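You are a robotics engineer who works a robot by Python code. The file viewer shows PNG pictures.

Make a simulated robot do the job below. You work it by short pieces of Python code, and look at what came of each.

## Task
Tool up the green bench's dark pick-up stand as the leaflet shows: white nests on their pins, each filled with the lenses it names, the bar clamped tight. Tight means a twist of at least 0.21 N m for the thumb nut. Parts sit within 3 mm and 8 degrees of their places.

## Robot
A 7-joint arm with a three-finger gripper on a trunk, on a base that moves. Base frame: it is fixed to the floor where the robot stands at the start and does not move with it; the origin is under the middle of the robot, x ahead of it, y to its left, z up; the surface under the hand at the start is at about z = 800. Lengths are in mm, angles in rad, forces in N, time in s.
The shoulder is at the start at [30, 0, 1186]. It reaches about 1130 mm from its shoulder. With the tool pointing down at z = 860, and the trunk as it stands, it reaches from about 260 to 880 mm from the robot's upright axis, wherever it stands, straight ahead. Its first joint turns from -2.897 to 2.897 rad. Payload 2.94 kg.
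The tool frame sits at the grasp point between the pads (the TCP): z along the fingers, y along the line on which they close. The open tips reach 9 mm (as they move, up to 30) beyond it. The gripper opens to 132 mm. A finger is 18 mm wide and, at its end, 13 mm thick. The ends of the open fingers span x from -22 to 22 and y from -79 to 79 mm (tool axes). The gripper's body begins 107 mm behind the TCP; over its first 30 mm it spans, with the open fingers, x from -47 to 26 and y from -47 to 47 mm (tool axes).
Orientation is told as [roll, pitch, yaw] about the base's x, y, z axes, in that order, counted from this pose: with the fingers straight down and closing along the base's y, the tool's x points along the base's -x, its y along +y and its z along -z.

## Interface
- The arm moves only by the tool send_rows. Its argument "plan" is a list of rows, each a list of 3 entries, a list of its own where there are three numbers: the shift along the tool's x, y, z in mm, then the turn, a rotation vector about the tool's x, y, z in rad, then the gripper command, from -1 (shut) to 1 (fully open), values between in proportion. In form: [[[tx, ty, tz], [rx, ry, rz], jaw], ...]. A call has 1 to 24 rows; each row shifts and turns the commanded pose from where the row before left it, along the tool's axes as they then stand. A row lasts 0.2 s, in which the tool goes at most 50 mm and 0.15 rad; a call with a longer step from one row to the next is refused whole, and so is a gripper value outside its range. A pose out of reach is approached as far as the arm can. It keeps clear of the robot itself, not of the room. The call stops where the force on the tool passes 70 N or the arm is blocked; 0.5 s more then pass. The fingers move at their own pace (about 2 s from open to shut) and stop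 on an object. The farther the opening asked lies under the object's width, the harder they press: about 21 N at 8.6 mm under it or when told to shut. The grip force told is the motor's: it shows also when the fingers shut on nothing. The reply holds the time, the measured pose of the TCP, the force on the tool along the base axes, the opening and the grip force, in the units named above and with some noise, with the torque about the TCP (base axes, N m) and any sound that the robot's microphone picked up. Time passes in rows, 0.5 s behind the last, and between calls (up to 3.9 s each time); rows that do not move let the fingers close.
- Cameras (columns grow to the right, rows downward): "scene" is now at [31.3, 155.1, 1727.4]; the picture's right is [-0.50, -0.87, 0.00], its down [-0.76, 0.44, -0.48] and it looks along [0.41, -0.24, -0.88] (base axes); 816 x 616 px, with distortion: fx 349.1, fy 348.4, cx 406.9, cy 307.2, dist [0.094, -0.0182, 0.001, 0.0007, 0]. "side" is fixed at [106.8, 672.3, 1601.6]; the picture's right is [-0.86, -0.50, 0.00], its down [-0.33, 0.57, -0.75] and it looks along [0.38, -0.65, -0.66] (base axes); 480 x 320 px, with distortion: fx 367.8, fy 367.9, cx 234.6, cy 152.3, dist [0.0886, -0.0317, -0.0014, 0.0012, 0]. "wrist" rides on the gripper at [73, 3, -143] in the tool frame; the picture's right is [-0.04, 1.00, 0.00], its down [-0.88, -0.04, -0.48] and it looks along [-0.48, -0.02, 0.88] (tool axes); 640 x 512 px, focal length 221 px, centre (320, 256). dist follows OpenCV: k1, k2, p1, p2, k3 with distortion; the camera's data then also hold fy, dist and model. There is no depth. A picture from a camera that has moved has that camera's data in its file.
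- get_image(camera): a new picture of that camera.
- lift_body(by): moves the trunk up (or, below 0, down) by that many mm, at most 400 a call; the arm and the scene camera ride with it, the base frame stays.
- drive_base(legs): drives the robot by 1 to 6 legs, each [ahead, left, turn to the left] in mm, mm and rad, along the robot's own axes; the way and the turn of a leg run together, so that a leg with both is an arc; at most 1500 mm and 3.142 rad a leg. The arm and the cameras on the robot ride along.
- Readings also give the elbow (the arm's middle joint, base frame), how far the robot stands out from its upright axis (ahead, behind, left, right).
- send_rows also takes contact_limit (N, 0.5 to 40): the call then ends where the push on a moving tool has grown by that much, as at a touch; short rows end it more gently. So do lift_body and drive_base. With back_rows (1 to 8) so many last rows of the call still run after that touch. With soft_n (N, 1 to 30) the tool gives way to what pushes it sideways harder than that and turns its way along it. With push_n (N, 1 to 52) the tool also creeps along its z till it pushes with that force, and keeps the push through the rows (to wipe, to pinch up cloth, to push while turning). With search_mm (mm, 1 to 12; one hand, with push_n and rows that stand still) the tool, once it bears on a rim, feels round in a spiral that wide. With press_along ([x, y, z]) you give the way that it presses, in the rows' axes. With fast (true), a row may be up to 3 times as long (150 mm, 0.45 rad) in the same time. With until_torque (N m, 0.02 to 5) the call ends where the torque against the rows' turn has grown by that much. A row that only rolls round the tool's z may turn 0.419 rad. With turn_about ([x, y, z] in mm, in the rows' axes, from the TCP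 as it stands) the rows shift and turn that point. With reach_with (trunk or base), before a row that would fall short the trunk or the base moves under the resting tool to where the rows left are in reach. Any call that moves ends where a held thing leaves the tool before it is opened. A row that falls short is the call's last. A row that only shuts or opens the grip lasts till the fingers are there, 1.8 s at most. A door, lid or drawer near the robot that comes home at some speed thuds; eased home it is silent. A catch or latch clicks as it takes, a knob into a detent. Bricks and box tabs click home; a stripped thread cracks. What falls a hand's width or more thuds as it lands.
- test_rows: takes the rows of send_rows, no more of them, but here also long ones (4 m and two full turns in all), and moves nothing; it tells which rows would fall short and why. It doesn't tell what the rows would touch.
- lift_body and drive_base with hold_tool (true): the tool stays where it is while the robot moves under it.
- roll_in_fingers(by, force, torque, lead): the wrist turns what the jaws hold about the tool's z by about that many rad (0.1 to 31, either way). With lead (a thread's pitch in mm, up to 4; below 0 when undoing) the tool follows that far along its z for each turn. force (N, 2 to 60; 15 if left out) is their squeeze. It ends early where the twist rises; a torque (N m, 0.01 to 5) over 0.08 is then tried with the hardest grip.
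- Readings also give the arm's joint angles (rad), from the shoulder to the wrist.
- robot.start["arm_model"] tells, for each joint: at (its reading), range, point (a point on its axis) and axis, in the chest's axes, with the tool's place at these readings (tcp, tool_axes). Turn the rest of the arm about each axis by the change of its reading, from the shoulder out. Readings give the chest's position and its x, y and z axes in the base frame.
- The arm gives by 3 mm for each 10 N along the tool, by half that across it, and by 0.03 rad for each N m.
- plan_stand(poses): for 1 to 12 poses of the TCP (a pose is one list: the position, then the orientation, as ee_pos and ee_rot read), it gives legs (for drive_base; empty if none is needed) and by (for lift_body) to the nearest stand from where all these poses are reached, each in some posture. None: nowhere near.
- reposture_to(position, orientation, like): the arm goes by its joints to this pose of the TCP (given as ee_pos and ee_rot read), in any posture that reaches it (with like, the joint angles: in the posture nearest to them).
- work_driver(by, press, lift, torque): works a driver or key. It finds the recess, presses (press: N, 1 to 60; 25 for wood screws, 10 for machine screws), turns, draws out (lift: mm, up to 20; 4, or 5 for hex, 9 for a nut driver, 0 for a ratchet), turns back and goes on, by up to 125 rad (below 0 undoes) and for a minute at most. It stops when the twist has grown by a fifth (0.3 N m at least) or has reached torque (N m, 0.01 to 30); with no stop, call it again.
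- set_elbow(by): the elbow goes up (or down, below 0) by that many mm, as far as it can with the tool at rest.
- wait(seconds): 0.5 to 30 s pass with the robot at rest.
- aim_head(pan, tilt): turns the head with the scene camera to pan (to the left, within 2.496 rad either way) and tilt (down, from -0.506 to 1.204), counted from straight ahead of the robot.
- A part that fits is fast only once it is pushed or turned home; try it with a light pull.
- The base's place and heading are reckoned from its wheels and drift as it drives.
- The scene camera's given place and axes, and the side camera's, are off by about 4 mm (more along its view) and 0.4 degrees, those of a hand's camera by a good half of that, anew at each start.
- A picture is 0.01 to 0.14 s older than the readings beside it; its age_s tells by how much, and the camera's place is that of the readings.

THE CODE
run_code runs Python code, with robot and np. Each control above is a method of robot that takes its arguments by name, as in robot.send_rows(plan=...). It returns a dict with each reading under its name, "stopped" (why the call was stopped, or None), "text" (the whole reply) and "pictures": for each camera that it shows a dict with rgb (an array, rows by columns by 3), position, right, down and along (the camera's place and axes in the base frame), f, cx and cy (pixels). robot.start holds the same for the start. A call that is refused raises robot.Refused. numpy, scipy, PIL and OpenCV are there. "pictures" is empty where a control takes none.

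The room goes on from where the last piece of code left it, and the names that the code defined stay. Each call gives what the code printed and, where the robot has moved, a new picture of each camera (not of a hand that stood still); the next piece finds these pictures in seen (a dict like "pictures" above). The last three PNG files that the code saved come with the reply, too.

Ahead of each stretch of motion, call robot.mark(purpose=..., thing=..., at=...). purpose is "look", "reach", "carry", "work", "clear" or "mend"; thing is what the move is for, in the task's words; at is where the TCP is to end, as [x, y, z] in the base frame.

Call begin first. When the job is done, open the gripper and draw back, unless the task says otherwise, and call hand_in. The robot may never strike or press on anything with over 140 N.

Request:
begin()

```text
The code runs in /workdir/runs/start0.
time: 0.0
ee_pos: [353.9, -360.6, 1199.5]
ee_rot: [-0.001, 0.001, 0.001]
force: [-0.2, -1.1, -0.7]
wrist_torque: [0.02, 0.04, -0.02]
width: 132.0
finger_force: 0.0
joint angles: [0.843, -0.024, 0.283, 1.772, 0.0, 1.11, -0.843]
elbow: [93.1, -68.7, 1613.3]
trunk travel left (down, up): [-250.0, 290.0]
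robot x, y, heading: [1.3, -0.9, 0.001]
stands out: [415.0, 270.0, 270.0, 449.0]
chest position: [3.0, -2.2, 1185.9]
chest axes: [[1.0, 0.0, -0.0025], [0.0, 1.0, 0.0013], [0.0025, -0.0013, 1.0]]
head pan, tilt: [-0.522, 1.07]
at 0 s; pictures: scene, wrist, side
```

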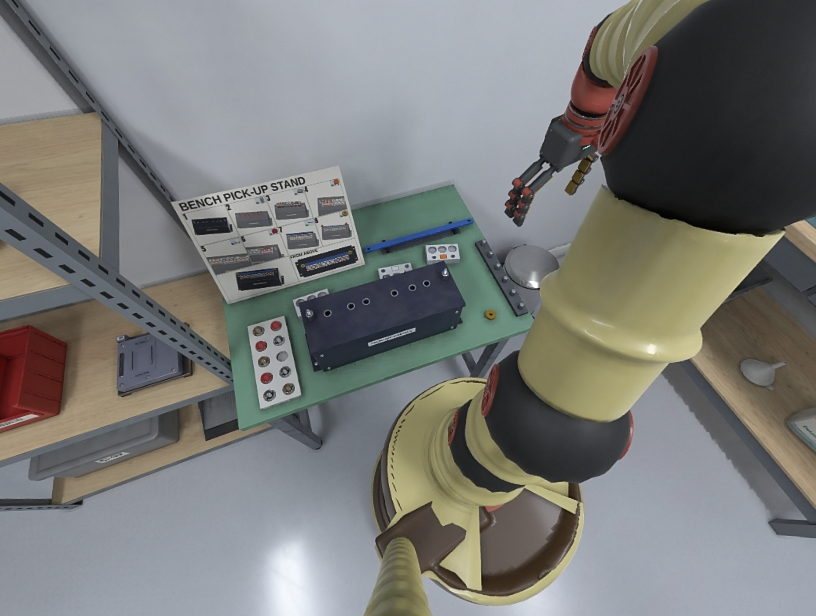

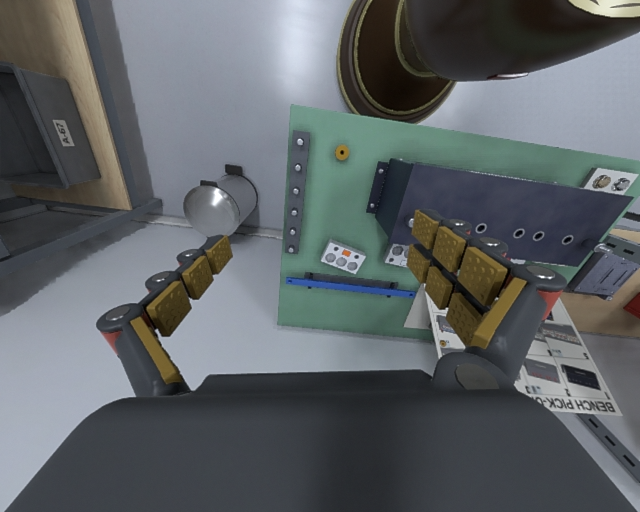

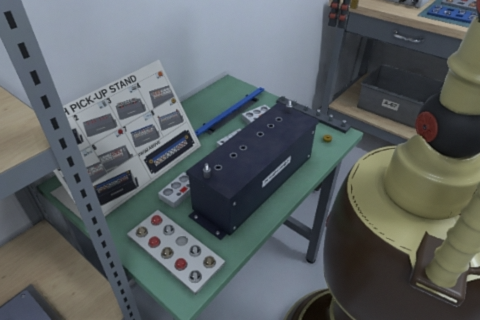

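```python
import numpy as np, cv2, json
from PIL import Image
P=robot.start['pictures']
for k,v in P.items():
    print(k,{a:(b if a!='rgb' else b.shape) for a,b in v.items()})
print({k:v for k,v in robot.start.items() if k not in('pictures',)})
def crop(img,box,s,name):
    im=Image.fromarray(img).crop(box)
    im=im.resize((int(im.width*s),int(im.height*s)),Image.LANCZOS)
    im.save(name)
crop(P['scene']['rgb'],(165,155,385,315),6,'a.png')
crop(P['scene']['rgb'],(230,180,560,440),4,'b.png')
crop(P['side']['rgb'],(40,50,380,310),4,'c.png')
```

```text
scene {'position': array([  31.3,  155.1, 1727.4]), 'right': array([-4.981e-01, -8.671e-01,  1.000e-04]), 'down': array([-0.7619,  0.4375, -0.4776]), 'along': array([ 0.4141, -0.238 , -0.8786]), 'f': 349.1, 'cx': 406.9, 'cy': 307.2, 'fy': 348.4, 'dist': array([ 0.094 , -0.0182,  0.001 ,  0.0007,  0.    ]), 'model': 'radial', 'age_s': 0.039, 'rgb': (616, 816, 3)}
wrist {'position': array([ 279.9, -356.7, 1341.1]), 'right': array([0.0441, 0.9991, 0.0012]), 'down': array([ 0.8795, -0.0394,  0.4742]), 'along': array([ 0.4738, -0.0198, -0.8804]), 'f': 220.9, 'cx': 320.0, 'cy': 256.0, 'age_s': 0.044, 'rgb': (512, 640, 3)}
side {'position': array([ 106.8,  672.3, 1601.6]), 'right': array([-0.8637, -0.5041,  0.    ]), 'down': array([-0.3347,  0.5735, -0.7477]), 'along': array([ 0.3769, -0.6457, -0.6641]), 'f': 367.8, 'cx': 234.6, 'cy': 152.3, 'fy': 367.9, 'dist': array([ 0.0886, -0.0317, -0.0014,  0.0012,  0.    ]), 'model': 'radial', 'age_s': 0.096, 'rgb': (320, 480, 3)}
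{'stopped': None, 'text': 'time: 0.0\nee_pos: [353.9, -360.6, 1199.5]\nee_rot: [-0.001, 0.001, 0.001]\nforce: [-0.2, -1.1, -0.7]\nwrist_torque: [0.02, 0.04, -0.02]\nwidth: 132.0\nfinger_force: 0.0\njoint angles: [0.843, -0.024, 0.283, 1.772, 0.0, 1.11, -0.843]\nelbow: [93.1, -68.7, 1613.3]\ntrunk travel left (down, up): [-250.0, 290.0]\nrobot x, y, heading: [1.3, -0.9, 0.001]\nstands out: [415.0, 270.0, 270.0, 449.0]\nchest position: [3.0, -2.2, 1185.9]\nchest axes: [[1.0, 0.0, -0.0025], [0.0, 1.0, 0.0013], [0.0025, -0.0013, 1.0]]\nhead pan, tilt: [-0.522, 1.07]', 'time': 0.0, 'ee_pos': [353.9, -360.6, 1199.5], 'ee_rot': [-0.001, 0.001, 0.001], 'force': [-0.2, -1.1, -0.7], 'wrist_torque': [0.02, 0.04, -0.02], 'width': 132.0, 'finger_force': 0.0, 'joint angles': [0.843, -0.024, 0.283, 1.772, 0.0, 1.11, -0.843], 'elbow': [93.1, -68.7, 1613.3], 'trunk travel left (down, up)': [-250.0, 290.0], 'robot x, y, heading': [1.3, -0.9, 0.001], 'stands out': [415.0, 270.0, 270.0, 449.0], 'chest position': [3.0, -2.2, 1185.9], 'chest axes': [[1.0, 0.0, -0.0025], [0.0, 1.0, 0.0013], [0.0025, -0.0013, 1.0]], 'head pan, tilt': [-0.522, 1.07], 'arm_model': {'at': [0.84334, -0.02409, 0.28222, 1.77203, 0.0007, 1.11038, -0.84352], 'range': [[-2.86234, 2.86234], [-1.46608, 2.05949], [-0.45379, 1.65806], [0.03491, 2.56563], [-2.86234, 2.86234], [-2.00713, 2.00713], [-3.00197, 3.00197]], 'point': [[27.5, 1.3, -176.9], [27.1, 1.5, 1.1], [22.9, 5.8, 224.7], [87.1, -66.6, 430.5], [178.1, -168.8, 409.6], [345.8, -356.9, 285.8], [346.0, -357.0, 215.8]], 'axis': [[0.0025, -0.0013, -1.0], [0.7468, 0.665, 0.001], [0.7468, 0.665, 0.001], [0.7468, 0.665, 0.001], [0.5972, -0.67, -0.4409], [0.7471, 0.6648, 0.0017], [0.0038, -0.0017, -1.0]], 'slides': [False, False, False, False, False, False, False], 'tcp':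 [346.8, -357.3, 17.8], 'tool_axes': [[-1.0, 0.0001, -0.0038], [0.0001, 1.0, -0.0017], [0.0038, -0.0017, -1.0]]}}
at 0 s; pictures: a.png, b.png, c.png
```

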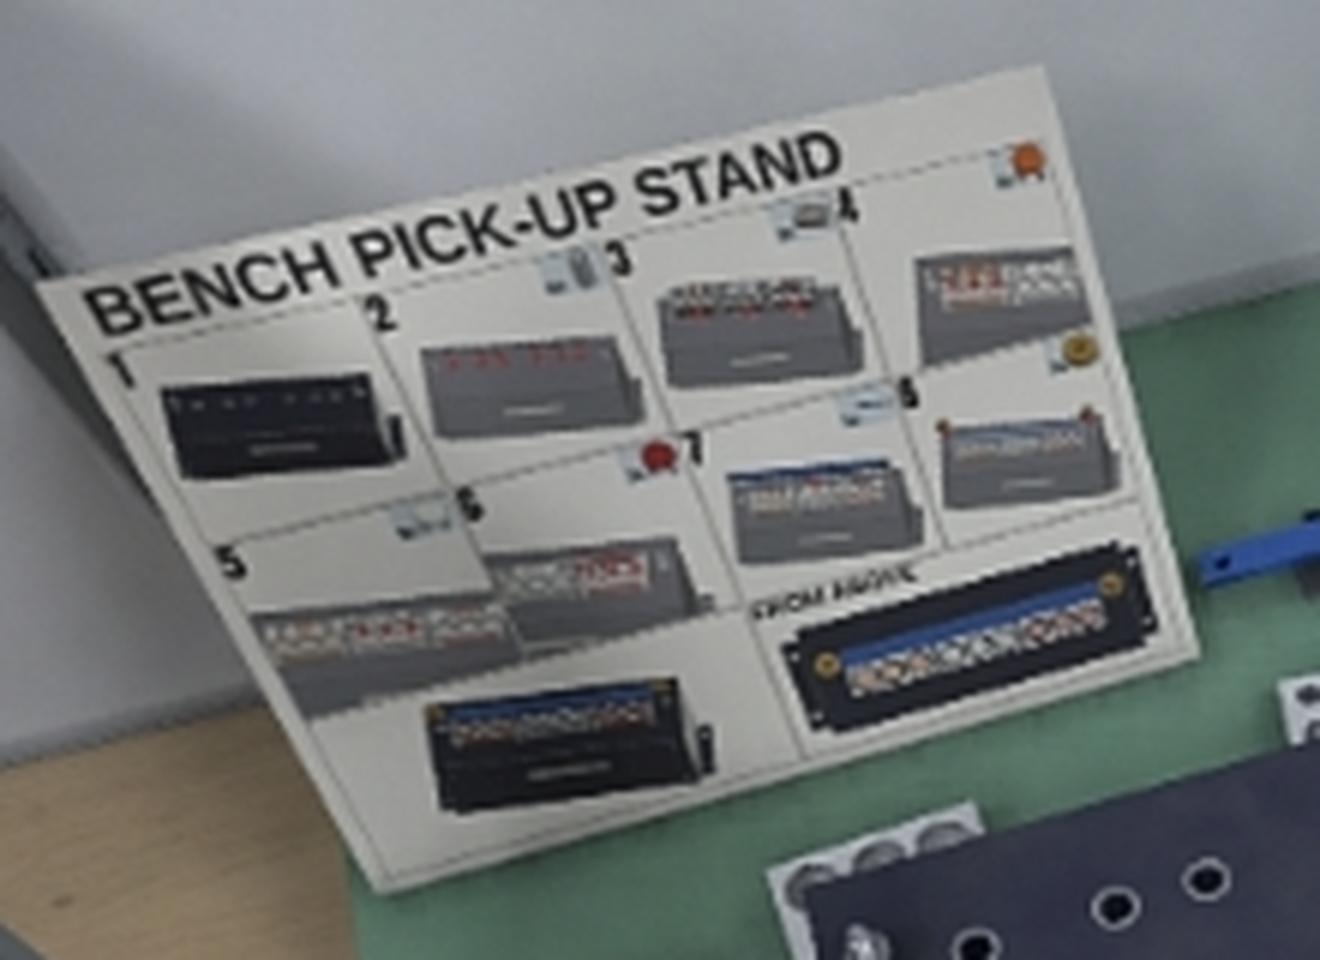

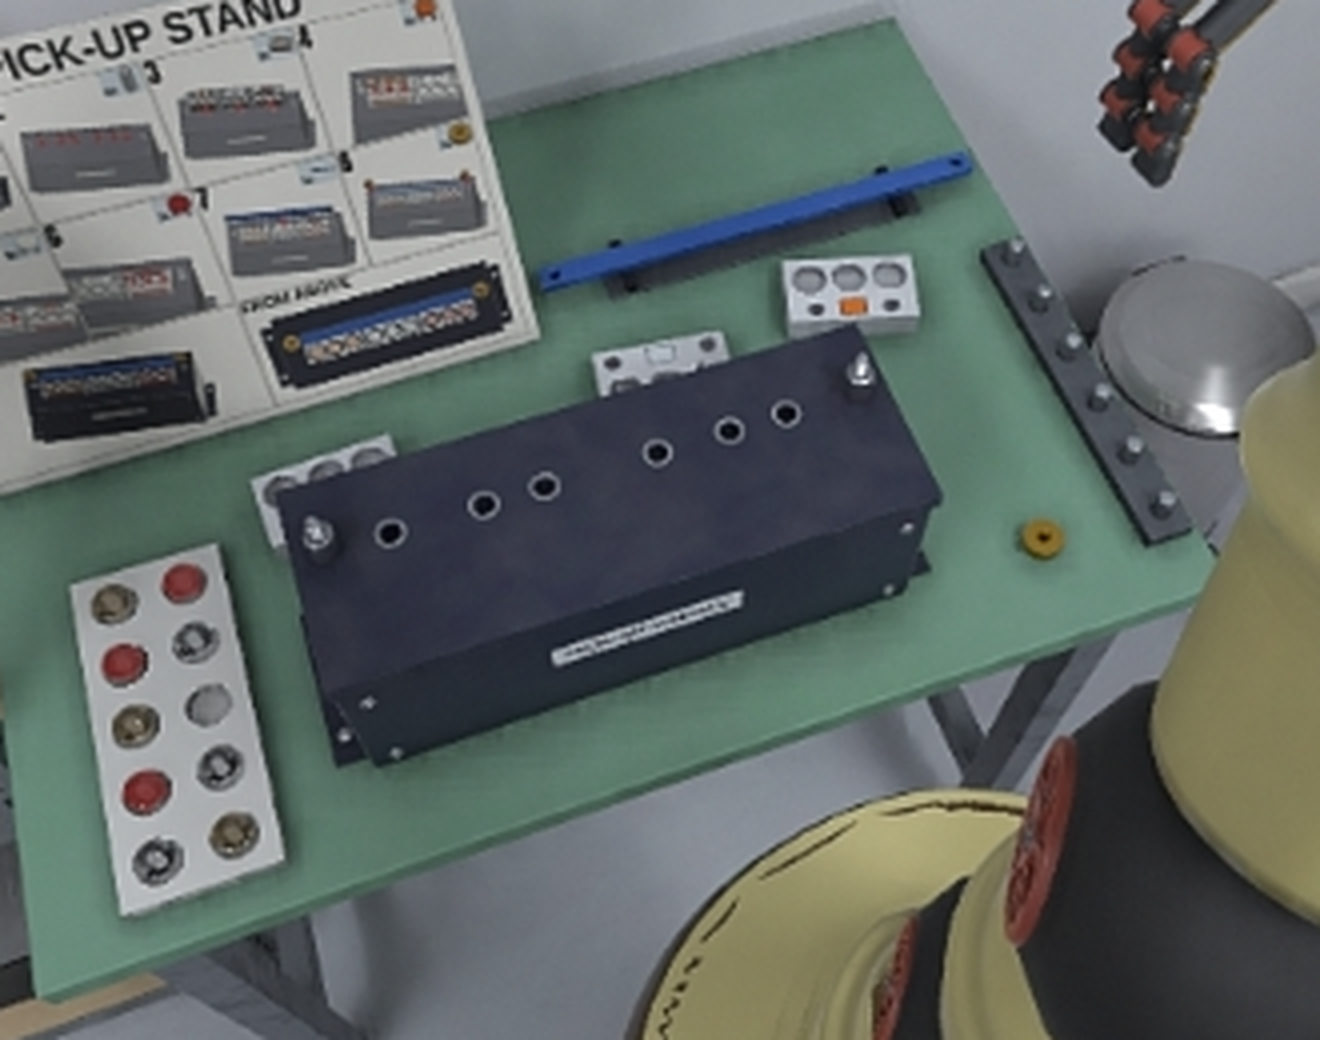

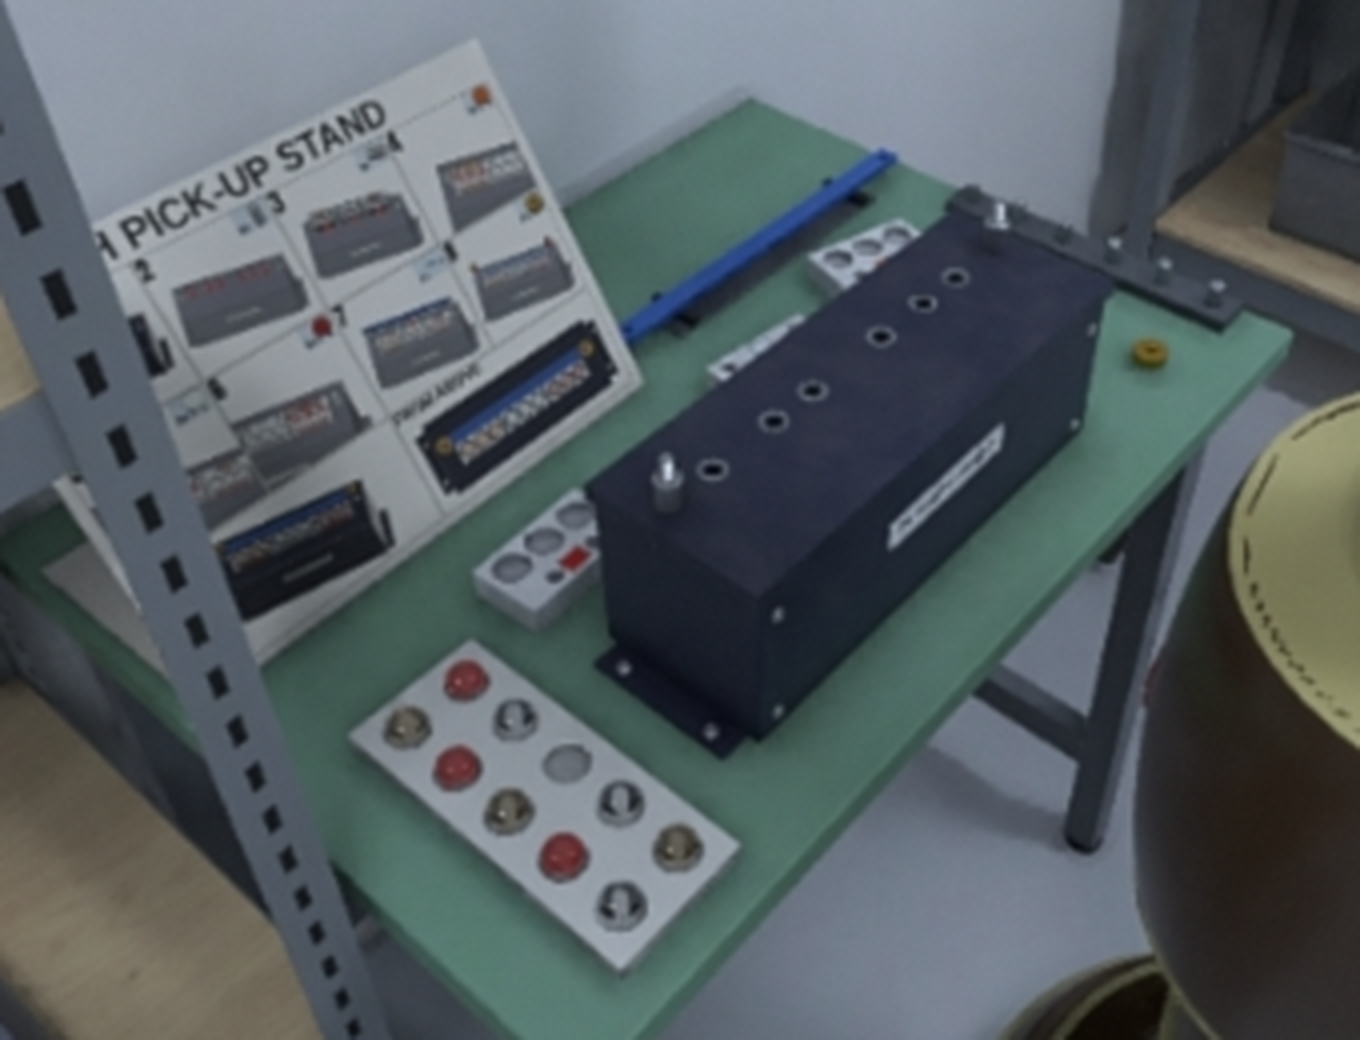

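```python
def grab(cam,n=1):
    acc=None
    for i in range(n):
        r=robot.get_image(camera=cam)
        p=r['pictures'][cam]
        a=p['rgb'].astype(np.float32)
        acc=a if acc is None else acc+a
    p=dict(p); p['rgb']=np.clip(acc/n+0.5,0,255).astype(np.uint8); p['flt']=acc/n
    return p
r=robot.get_image(camera='scene'); print(r.keys(), r['text'])
S0=grab('scene',8); W0=grab('wrist',8); D0=grab('side',8)
r=robot.get_image(camera='scene'); print(r['text'])
crop(W0['rgb'],(270,90,640,420),4,'a.png')
crop(S0['rgb'],(165,155,385,315),7,'b.png')
```

```text
dict_keys(['stopped', 'text', 'taken', 'pictures']) taken
taken
at 0 s; pictures: a.png, b.png
```

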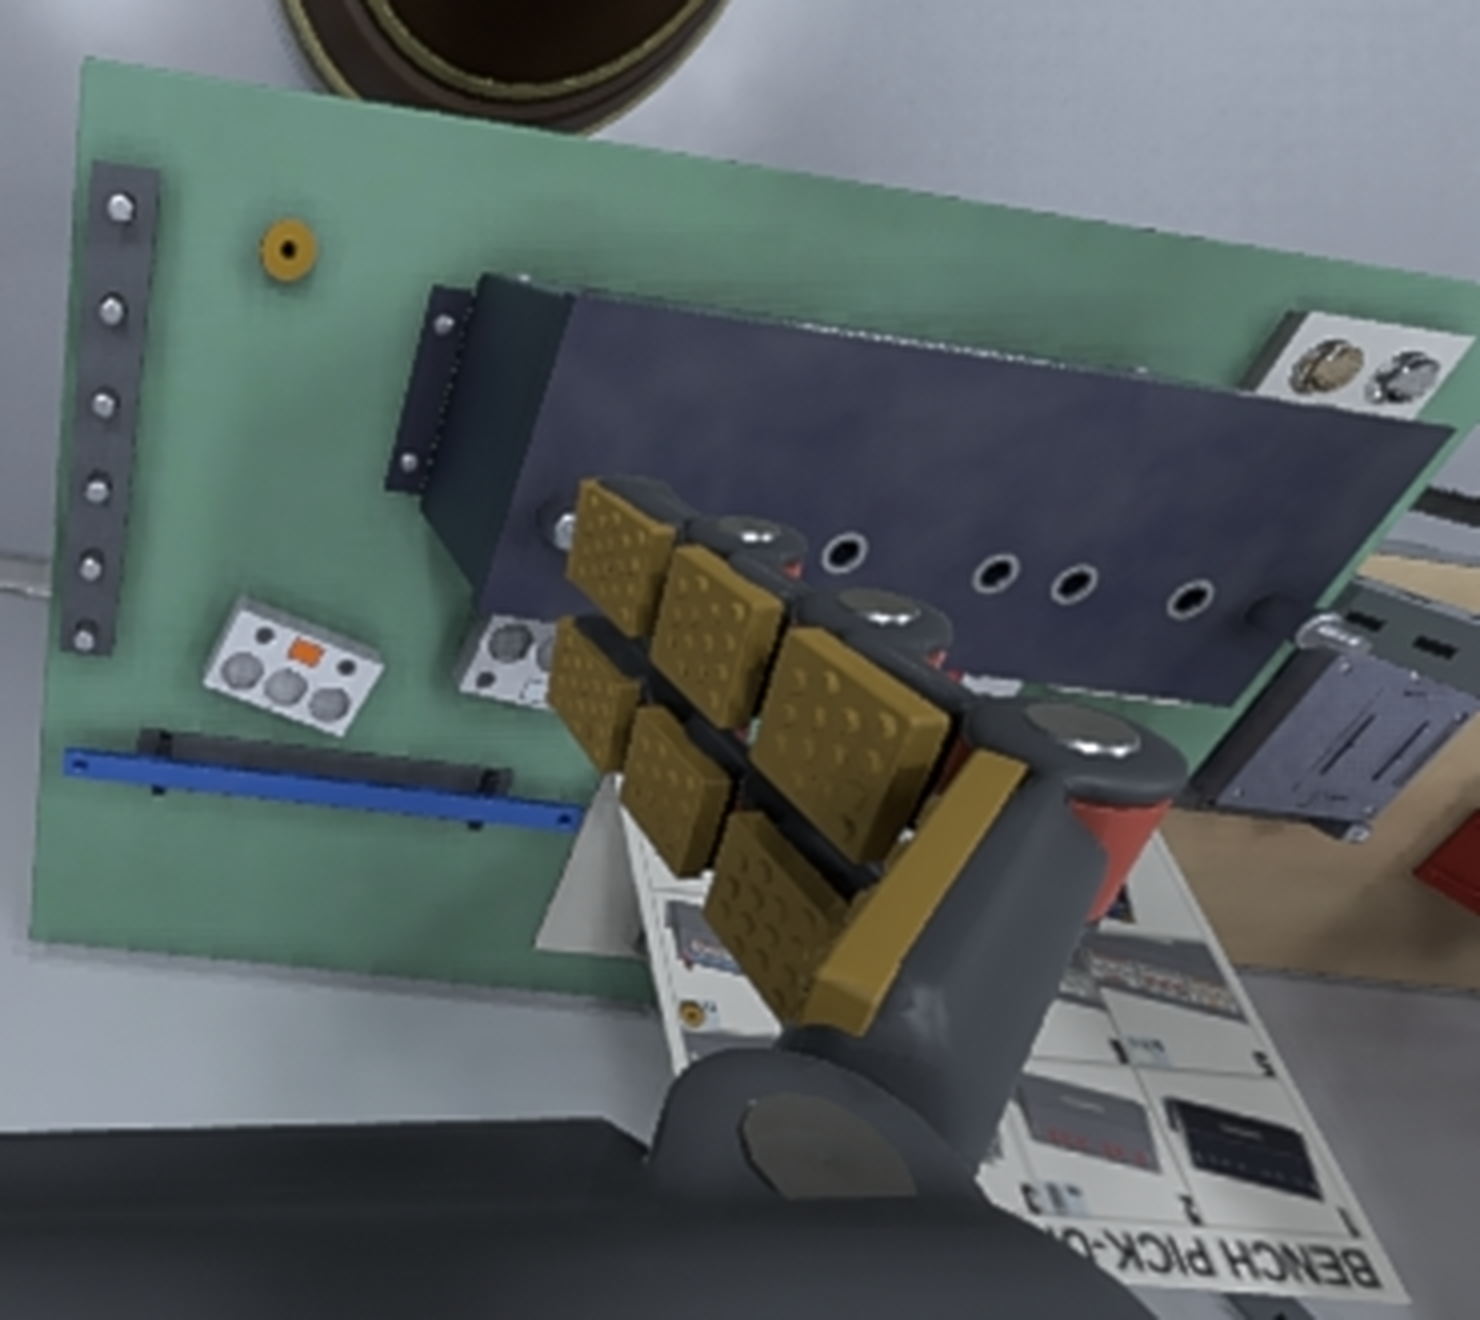

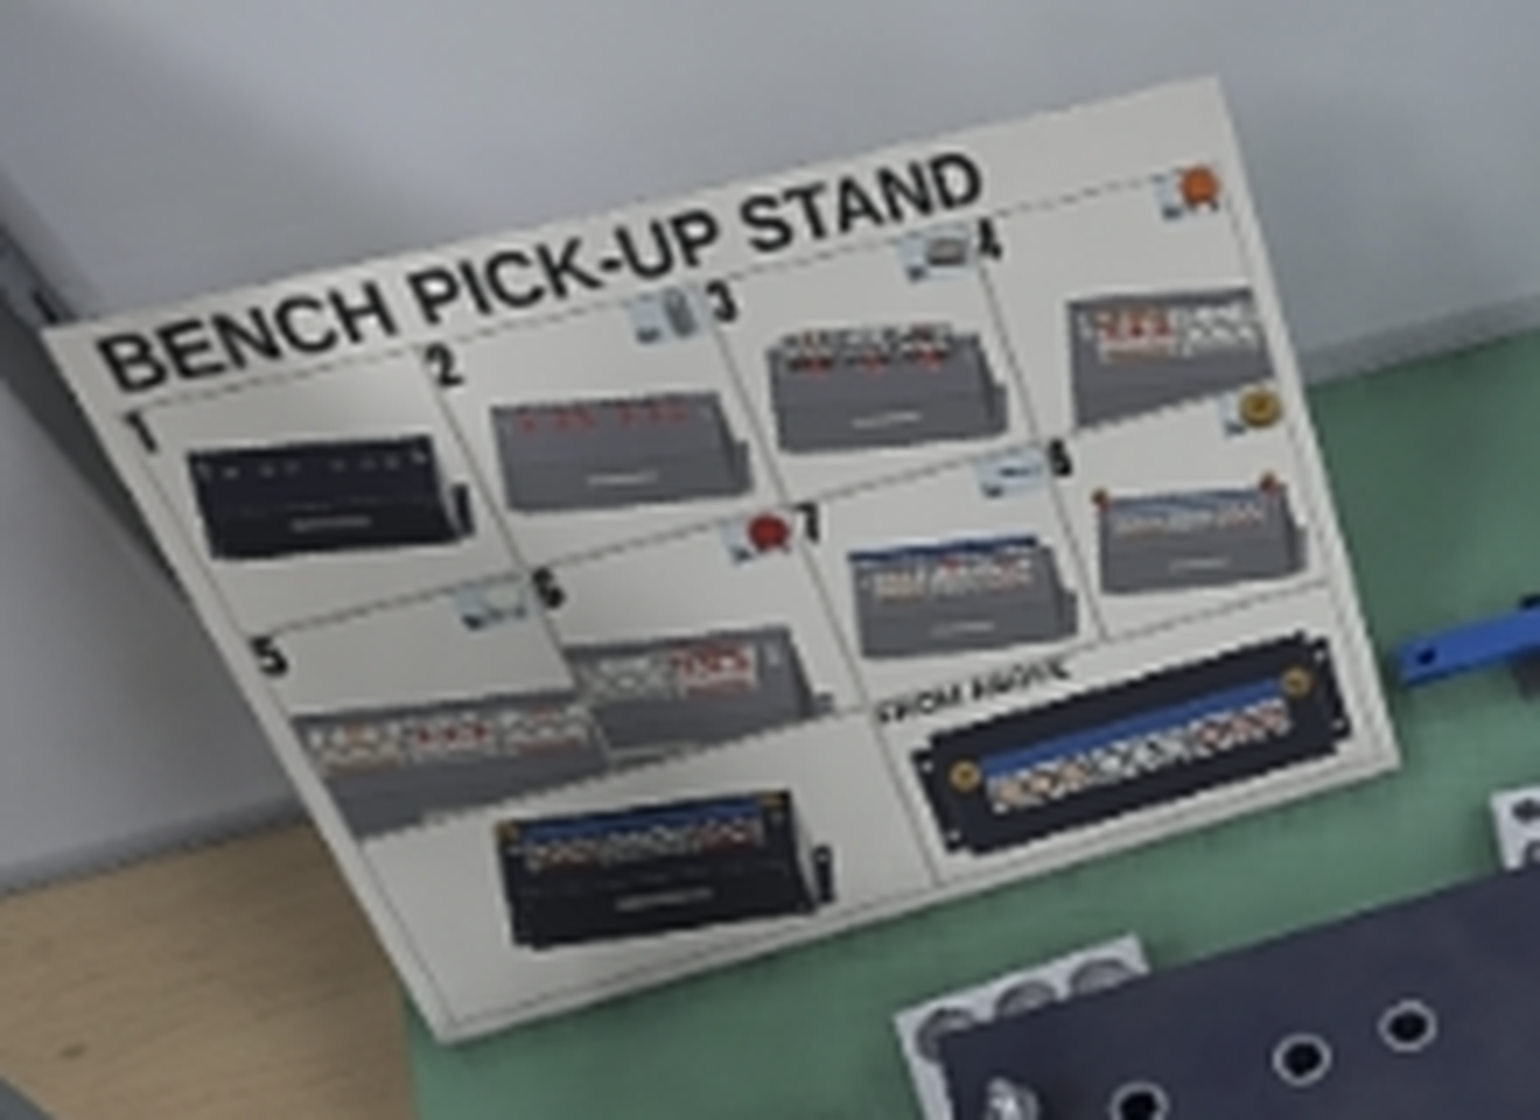

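```python
from scipy.spatial.transform import Rotation as Rot
from scipy.optimize import least_squares
np.set_printoptions(precision=2,suppress=True,linewidth=160)
def Kof(p): return np.array([[p['f'],0,p['cx']],[0,p.get('fy',p['f']),p['cy']],[0,0,1.]])
def Dof(p): return np.array(p.get('dist',np.zeros(5)),float)
def Rof(p):
    R=np.array([p['right'],p['down'],p['along']],float); u,s,vt=np.linalg.svd(R); return u@vt
def ray(p,uv):
    n=cv2.undistortPointsIter(np.array([[uv]],float),Kof(p),Dof(p),None,None,(3,50,1e-9))[0,0]
    d=Rof(p).T@np.array([n[0],n[1],1.]); return np.array(p['position'],float),d/np.linalg.norm(d)
def onz(p,uv,z):
    o,d=ray(p,uv); return o+d*(z-o[2])/d[2]
def proj(p,X):
    X=np.atleast_2d(np.array(X,float)); c=(X-p['position'])@Rof(p).T
    uv,_=cv2.projectPoints(c,np.zeros(3),np.zeros(3),Kof(p),Dof(p)); return uv[:,0,:]
def tri(obs):
    A=np.zeros((3,3));b=np.zeros(3)
    for p,uv in obs:
        o,d=ray(p,uv); M=np.eye(3)-np.outer(d,d); A+=M;b+=M@o
    X=np.linalg.solve(A,b)
    return X,[np.round(proj(p,X)[0]-uv,1) for p,uv in obs]
# pixel coords from enlarged crops
s=lambda x,y:(230+x/4-0.5,180+y/4-0.5)
d=lambda x,y:(40+x/4-0.5,50+y/4-0.5)
w=lambda x,y:(270+x/4-0.5,90+y/4-0.5)
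F={
'h1':[(S0,s(391,532)),(D0,d(712,469)),(W0,w(1190,598))],
'h2':[(S0,s(483,504)),(D0,d(773,421)),(W0,w(1074,583))],
'h3':[(S0,s(544,486)),(D0,d(812,390)),(W0,w(996,573))],
'h4':[(S0,s(657,452)),(D0,d(880,336)),(W0,w(844,552))],
'h5':[(S0,s(729,430)),(D0,d(922,303))],
'h6':[(S0,s(786,413)),(D0,d(955,277))],
'nut':[(S0,s(1043,538)),(D0,d(1150,351)),(W0,w(288,249))],
'benchFR':[(S0,s(893,20)),(D0,d(750,98)),(W0,w(30,938))],
'benchNR':[(D0,d(1290,330)),(W0,w(85,57))],
'topNL':[(S0,s(328,692)),(D0,d(757,595)),(W0,w(1455,428))],
'topNR':[(S0,s(942,497)),(D0,d(1115,286)),(W0,w(580,294))],
'topFL':[(S0,s(277,492)),(D0,d(585,484)),(W0,w(1232,706))],
'barR':[(S0,s(958,163)),(D0,d(884,157)),(W0,w(79,765))],
'barL':[(S0,s(554,275)),(W0,w(566,819))],
'pin1':[(S0,s(1167,498)),(D0,d(1218,286)),(W0,w(120,207))],
'pin2':[(S0,s(1135,443)),(D0,d(1165,264)),(W0,w(111,311))],
'pin3':[(S0,s(1103,391)),(D0,d(1115,243)),(W0,w(103,405))],
'pin6':[(S0,s(1018,245)),(W0,w(84,639))],
'orangeTag':[(S0,s(853,306)),(W0,w(306,652))],
'leafTR':[(S0,(165+1216/7-.5,155+75/7-.5)),(D0,d(475,40))],
'leafBR':[(S0,(165+1399/7-.5,155+765/7-.5)),(D0,d(643,381))],
'leafTL':[(S0,(165+43/7-.5,155+328/7-.5)),(W0,w(1410,1303))],
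'lensA':[(S0,s(234,834)),(D0,d(678,846)),(W0,w(1328,366))],
'lensC':[(S0,s(157,860)),(D0,d(621,905)),(W0,w(1402,377))],
'lensR':[(S0,s(184,582)),(D0,d(466,679))],
'studL':[(S0,s(314,522)),(D0,d(667,457))],
'studR':[(S0,s(862,357)),(D0,d(1000,205))],
}
for k,o in F.items():
    X,e=tri(o); print(k,X,e)
print('leafBL',onz(S0,(165+445/7-.5,155+1043/7-.5),800))
```

```text
h1 [479.75 118.76 953.01] [array([ 2.7, -0.4]), array([0. , 2.4]), array([3.1, 3. ])]
h2 [469.74  60.13 952.29] [array([ 2.9, -0.4]), array([-0. ,  2.5]), array([3.1, 3.1])]
h3 [462.68  20.55 952.3 ] [array([ 2.9, -0.6]), array([0. , 2.5]), array([3. , 3.1])]
h4 [449.7  -54.62 951.28] [array([ 2.9, -0.6]), array([0.2, 2.6]), array([2.8, 3.4])]
h5 [435.21 -90.42 969.65] [array([-0.3, -0.6]), array([0.5, 0.4])]
h6 [ 427.58 -128.21  970.84] [array([-0.3, -0.7]), array([0.5, 0.4])]
nut [ 317.78 -303.83  815.98] [array([ 3.8, -1.2]), array([0.7, 2.1]), array([3.3, 3.9])]
benchFR [ 839.84 -520.03  792.44] [array([ 3.2, -1.8]), array([0.1, 2.6]), array([2.1, 2.2])]
benchNR [ 226.19 -410.09  809.43] [array([2.3, 0.2]), array([1.2, 4.3])]
topNL [400.67 193.71 953.72] [array([ 2.5, -0.5]), array([0.4, 2.4]), array([3.1, 3. ])]
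topNR [ 330.66 -197.    948.94] [array([ 3.2, -0.6]), array([0.3, 1.9]), array([2.8, 3.9])]
topFL [541.96 169.45 952.93] [array([ 2.5, -0.4]), array([-0.1,  2.2]), array([2.8, 2.5])]
barR [ 645.97 -454.2   818.5 ] [array([ 3.2, -1.3]), array([0.1, 2.2]), array([2.3, 2.4])]
barL [721.92 -94.58 799.56] [array([0.4, 1.1]), array([0. , 1.2])]
pin1 [ 293.25 -390.25  837.55] [array([ 4.1, -1.3]), array([0.6, 1.7]), array([4., 4.])]
pin2 [ 342.43 -399.9   836.22] [array([ 3.8, -1.3]), array([0.7, 1.8]), array([3.7, 3.8])]
pin3 [ 391.61 -409.13  834.83] [array([ 3.8, -1.3]), array([0.6, 2. ]), array([3.5, 3.5])]
pin6 [ 556.36 -449.19  793.91] [array([1. , 1.5]), array([0.4, 2.2])]
orangeTag [ 572.72 -295.28  794.24] [array([0.9, 1.5]), array([0.3, 2. ])]
leafTR [ 803.64  -76.89 1078.86] [array([-0.3, -0.5]), array([0.3, 0.4])]
leafBR [654.06 -48.89 834.27] [array([-0.2, -0.5]), array([0.4, 0.4])]
leafTL [ 893.68  333.59 1061.18] [array([0.3, 0.9]), array([0.2, 1. ])]
lensA [401.95 287.29 820.74] [array([ 3.5, -0.5]), array([-0. ,  2.7]), array([3. , 2.7])]
lensC [410.39 334.75 819.78] [array([ 3.8, -0.3]), array([-0.2,  2.7]), array([3.1, 2.7])]
lensR [581.38 259.51 842.46] [array([-0., -0.]), array([0., 0.])]
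studL [ 480.4   162.86 1006.59] [array([-0.2, -0.4]), array([0.3, 0.3])]
studR [ 419.19 -176.88 1007.39] [array([-0.2, -0.3]), array([0.2, 0.2])]
leafBL [744.7  359.19 800.  ]
at 0 s; pictures: none, as the robot has not moved
```

```python
def adj(p,e):
    q=dict(p); R=Rof(p)@Rot.from_rotvec(e[3:]).as_matrix().T
    q['position']=np.array(p['position'])+e[:3]; q['right'],q['down'],q['along']=R; return q
F['benchNL']=[(S0,s(48,996))]
names=[k for k in F if len(F[k])>1]
X0=np.array([tri(F[k])[0] for k in names])
cams=[S0,D0,W0]
def res(x):
    cs=[adj(c,x[6*i:6*i+6]) for i,c in enumerate(cams)]
    X=x[19:].reshape(-1,3); r=[]
    for k,Xk in zip(names,X):
        for p,uv in F[k]:
            i=[id(c) for c in cams].index(id(p))
            uv=np.array(uv)+(0.5 if i==2 else 0)
            r+=list((proj(cs[i],Xk)[0]-uv)/0.4)
        if k.startswith('bench'): r.append((Xk[2]-800)/3)
        if k[0]=='h' or k.startswith('top'): r.append((Xk[2]-x[18])/0.5)
    for i,(a,b) in enumerate([(4,.007),(4,.007),(2.2,.004)]):
        r+=list(x[6*i:6*i+3]/a)+list(x[6*i+3:6*i+6]/b)
    return np.array(r)
sol=least_squares(res,np.r_[np.zeros(18),955,X0.ravel()],x_scale='jac')
print(sol.cost); 
for i in range(3): print(sol.x[6*i:6*i+3],np.degrees(sol.x[6*i+3:6*i+6]))
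M={k:X for k,X in zip(names,sol.x[19:].reshape(-1,3))}
for k in M: print(k,M[k])
S0a,D0a,W0a=[adj(c,sol.x[6*i:6*i+6]) for i,c in enumerate(cams)]
print('leafBL',onz(S0a,(165+445/7-.5,155+1043/7-.5),M['leafBR'][2]))
for n,uv in dict(a=(474,574),b=(530,611),c=(581,487)).items(): print('red nest',onz(D0a,d(*uv),820))
```

```text
13.523361764233746
[-2.52 -1.77  1.71] [-0.73  0.29 -0.27]
[-1.4   0.31  0.15] [ 0.08  0.3  -0.26]
[ 1.19  0.44 -1.14] [-0.13 -0.12 -0.01]
h1 [476.63 111.32 950.82]
h2 [466.31  52.61 950.74]
h3 [459.15  13.17 950.85]
h4 [445.57 -61.77 950.79]
h5 [ 437.19 -110.92  950.8 ]
h6 [ 429.85 -150.57  950.84]
nut [ 313.19 -310.6   814.78]
benchFR [ 828.96 -523.08  798.41]
benchNR [ 221.98 -412.18  802.66]
topNL [398.13 186.73 950.84]
topNR [ 326.53 -203.17  950.49]
topFL [538.85 161.94 950.79]
barR [ 638.46 -458.8   822.34]
barL [ 702.03 -106.01  822.75]
pin1 [ 288.68 -397.65  835.44]
pin2 [ 337.75 -406.91  835.11]
pin3 [ 386.84 -415.9   834.42]
pin6 [ 532.28 -441.86  836.81]
orangeTag [ 553.99 -298.97  825.25]
leafTR [ 813.4   -96.32 1063.41]
leafBR [662.65 -71.29 808.7 ]
leafTL [ 879.1  316.7 1066.3]
lensA [399.6  280.47 816.62]
lensC [408.22 328.07 815.25]
lensR [588.61 246.28 816.86]
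studL [483.34 149.73 989.78]
studR [ 420.67 -199.27  990.26]
leafBL [728.43 339.62 808.7 ]
red nest [640.42 173.02 820.  ]
red nest [585.59 180.58 820.  ]
red nest [626.55  64.32 820.  ]
at 0 s; pictures: none, as the robot has not moved
```

```python
R0=np.diag([-1.,1,-1])
def Rrpy(r): return Rot.from_euler('xyz',r).as_matrix()@R0
def Ryaw(y,p=0,r=0): return Rrpy([r,p,y])
def rpy(R): return Rot.from_matrix(R@R0).as_euler('xyz')
def jaw(wd): return float(np.clip(wd/66-1,-1,1))
ST={'last':robot.start,'cp':np.array(robot.start['ee_pos']),'cR':Rrpy(robot.start['ee_rot']),'jaw':1.0}
LOG=[]
def meas(): return np.array(ST['last']['ee_pos'],float),Rrpy(ST['last']['ee_rot'])
def show(r):
    print('t',r['time'],'pos',r['ee_pos'],'rot',r['ee_rot'],'F',r['force'],'T',r['wrist_torque'],'w',r['width'],'ff',r['finger_force'],'stop',r['stopped'])
    known=('time','ee_pos','ee_rot','force:','wrist_torque','width','finger_force','joint angles','elbow','trunk travel','robot x','stands out','chest','head pan')
    for l in r['text'].split('\n'):
        if not l.startswith(known): print('   >',l)
def note(r,quiet=False):
    ST['last']=r; LOG.append({k:v for k,v in r.items() if k!='pictures'})
    if not quiet: show(r)
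    return r
def rows_from(poses,jaws,p0,Rr):
    out=[]
    for (p,R),j in zip(poses,jaws):
        t=Rr.T@(p-p0); rv=Rot.from_matrix(Rr.T@R).as_rotvec()
        out.append([[float(a) for a in t],[float(a) for a in rv],float(j)]); p0,Rr=p,R
    return out
def path(pts,blend=40,n=400):
    pts=[np.array(p,float) for p in pts]; out=[pts[0]]
    bl=blend if hasattr(blend,'__len__') else [blend]*len(pts)
    for i in range(1,len(pts)-1):
        a,b,c=pts[i-1],pts[i],pts[i+1]; la,lc=np.linalg.norm(b-a),np.linalg.norm(c-b)
        ra=min(bl[i-1],la*(0.5 if i>1 else 0.95)); rc=min(bl[i-1],lc*(0.5 if i<len(pts)-2 else 0.95))
        A=b+(a-b)/la*ra; C=b+(c-b)/lc*rc
        for t in np.linspace(0,1,20): out.append((1-t)**2*A+2*t*(1-t)*b+t*t*C)
    out.append(pts[-1]); out=np.array(out)
    sl=np.r_[0,np.cumsum(np.linalg.norm(np.diff(out,axis=0),axis=1))]+np.arange(len(out))*1e-9
    return (lambda s_:np.array([np.interp(s_*sl[-1],sl,out[:,k]) for k in range(3)])),sl[-1]
def prof(n,a=0.3):
    t=np.linspace(0,1,2001); v=np.minimum(1,np.minimum(t/a,(1-t)/a))+0.04; s_=np.cumsum(v); s_=(s_-s_[0])/(s_[-1]-s_[0])
    return np.interp(np.arange(1,n+1)/n,t,s_)
def plan(pts,rot=None,j=None,blend=40,vmax=46,wmax=0.14,rspan=(0,1),jat=0,nmin=2,base=None):
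    # rot: target [roll,pitch,yaw], interpolated in these angles (yaw may be unwrapped)
    p0,Rr=base if base is not None else (ST['cp'],ST['cR'])
    e0=rpy(Rr); e0[2]+=2*np.pi*np.round((ST.get('yaw',0)-e0[2])/(2*np.pi))
    e1=e0 if rot is None else np.array(rot,float)
    f,L=path([p0]+list(pts),blend)
    for n in range(nmin,200):
        ss=prof(n); poses=[]
        for s_ in ss:
            k=np.clip((s_-rspan[0])/(rspan[1]-rspan[0]),0,1)
            poses.append((f(s_),Rrpy(e0+(e1-e0)*k)))
        js=[(ST['jaw'] if (j is None or s_<jat) else j) for s_ in ss]
        rows=rows_from(poses,js,p0,Rr)
        if max(np.linalg.norm(r[0]) for r in rows)<=vmax and max(np.linalg.norm(r[1]) for r in rows)<=wmax: break
    return rows,poses,e1
def send(rows,poses,e1=None,quiet=False,**kw):
    r=None
    for i in range(0,len(rows),24):
        r=note(robot.send_rows(plan=rows[i:i+24],**kw),quiet)
        ST['jaw']=rows[min(i+23,len(rows)-1)][2]
        if r['stopped']:
            ST['cp'],ST['cR']=meas(); return r
    ST['cp'],ST['cR']=poses[-1]
    if e1 is not None: ST['yaw']=e1[2]
    return r
def go(pts,rot=None,j=None,test=False,kw={},**k):
    rows,poses,e1=plan(pts,rot,j,**k)
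    if test:
        print(len(rows),'rows:',robot.test_rows(plan=rows[:24])['text']); return
    return send(rows,poses,e1,**kw)
YB=np.arctan2(*(M['h1']-M['h6'])[[0,1]])*-1; print('bench yaw',YB)
go([[289,-398,925]],[0,0,YB],jaw(40),test=True)
robot.mark(purpose='reach',thing='first pin',at=[289,-398,845])
r=go([[289,-398,925]],[0,0,YB],jaw(40))
print(r['text'])
```

```text
bench yaw -0.1767389962073945
9 rows: every row is in reach
t 3.0 pos [287.7, -394.9, 927.0] rot [0.005, -0.002, -0.18] F [0.7, 0.4, -0.3] T [-0.02, -0.02, 0.0] w 39.6 ff 0.0 stop None
   > joints allow a turn about the tool's z of: [3.84, -2.094]
time: 3.0
ee_pos: [287.7, -394.9, 927.0]
ee_rot: [0.005, -0.002, -0.18]
force: [0.7, 0.4, -0.3]
wrist_torque: [-0.02, -0.02, 0.0]
width: 39.6
finger_force: 0.0
joint angles: [0.997, 0.199, 0.574, 1.854, 0.009, 0.515, -0.826]
elbow: [156.7, -193.8, 1537.1]
joints allow a turn about the tool's z of: [3.84, -2.094]
trunk travel left (down, up): [-250.0, 290.0]
robot x, y, heading: [1.3, -0.9, 0.001]
stands out: [351.0, 270.0, 270.0, 463.0]
chest position: [3.0, -1.8, 1183.9]
chest axes: [[1.0, 0.0, -0.0025], [0.0, 1.0, 0.0021], [0.0025, -0.0021, 1.0]]
head pan, tilt: [-0.522, 1.07]
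at 3 s; pictures: scene, wrist, side
```

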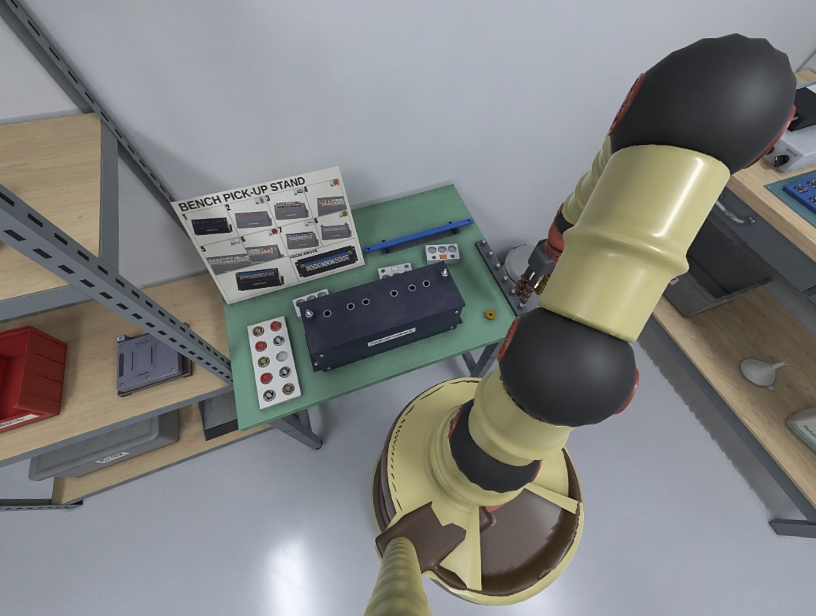

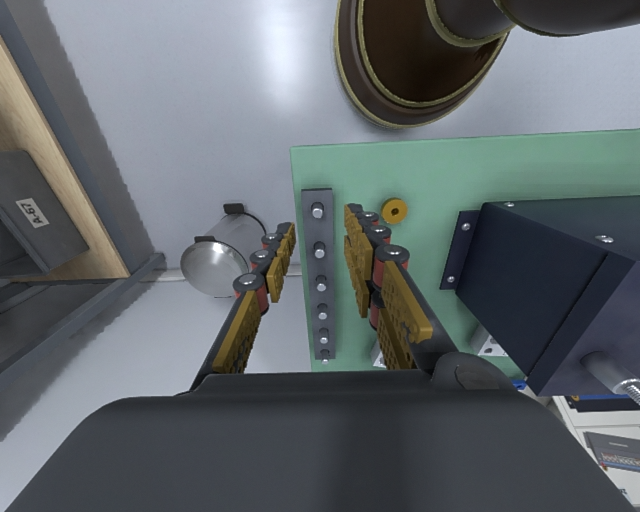

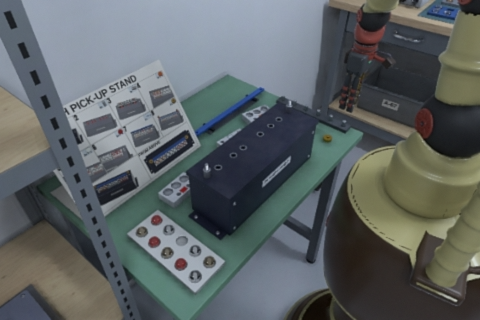

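```python
VW={}
def shot(name,n=4):
    p=grab('wrist',n); p['ee']=meas(); p['w']=ST['last']['width']; VW[name]=p; return p
def zoom(p,box,s,name,marks=(),grid=10,gain=1.0):
    img=p['rgb'] if isinstance(p,dict) else p
    x0,y0,x1,y1=[int(v) for v in box]
    Mx=np.array([[s,0,-(x0-0.5)*s-0.5],[0,s,-(y0-0.5)*s-0.5]],float)
    im=cv2.warpAffine(img,Mx,(int((x1-x0)*s),int((y1-y0)*s)),flags=cv2.INTER_CUBIC)
    if gain!=1: im=(255*(im/255.)**(1/gain)).astype(np.uint8)
    T=lambda x,y:(int(round((x-x0+0.5)*s-0.5)),int(round((y-y0+0.5)*s-0.5)))
    if grid:
        for x in range(-(-x0//grid)*grid,x1,grid):
            X=T(x,0)[0]; cv2.line(im,(X,0),(X,8),(255,255,0),1); cv2.putText(im,str(x),(X-14,22),0,0.45,(255,255,0),1)
        for y in range(-(-y0//grid)*grid,y1,grid):
            Y=T(0,y)[1]; cv2.line(im,(0,Y),(8,Y),(255,255,0),1); cv2.putText(im,str(y),(10,Y+4),0,0.45,(255,255,0),1)
    for m in marks:
        m=np.array(m)
        if m.ndim==1: cv2.drawMarker(im,T(*m),(255,0,255),cv2.MARKER_CROSS,9,1)
        else: cv2.polylines(im,[np.array([T(*q) for q in m])],True,(255,0,255),1,cv2.LINE_AA)
    if name: Image.fromarray(im).save(name)
    return im
W1=shot('p1'); print(W1['position'],meas()[0])
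zoom(W1,(260,175,420,295),9,'a.png')
zoom(W1,(270,260,400,380),9,'b.png')
D1=grab('side',4)
zoom(D1,(290,30,400,150),10,'c.png',gain=1.4)
```

```text
[ 216.6 -379.4 1069.4] [ 287.7 -394.9  927. ]
at 3 s; pictures: a.png, b.png, c.png
```

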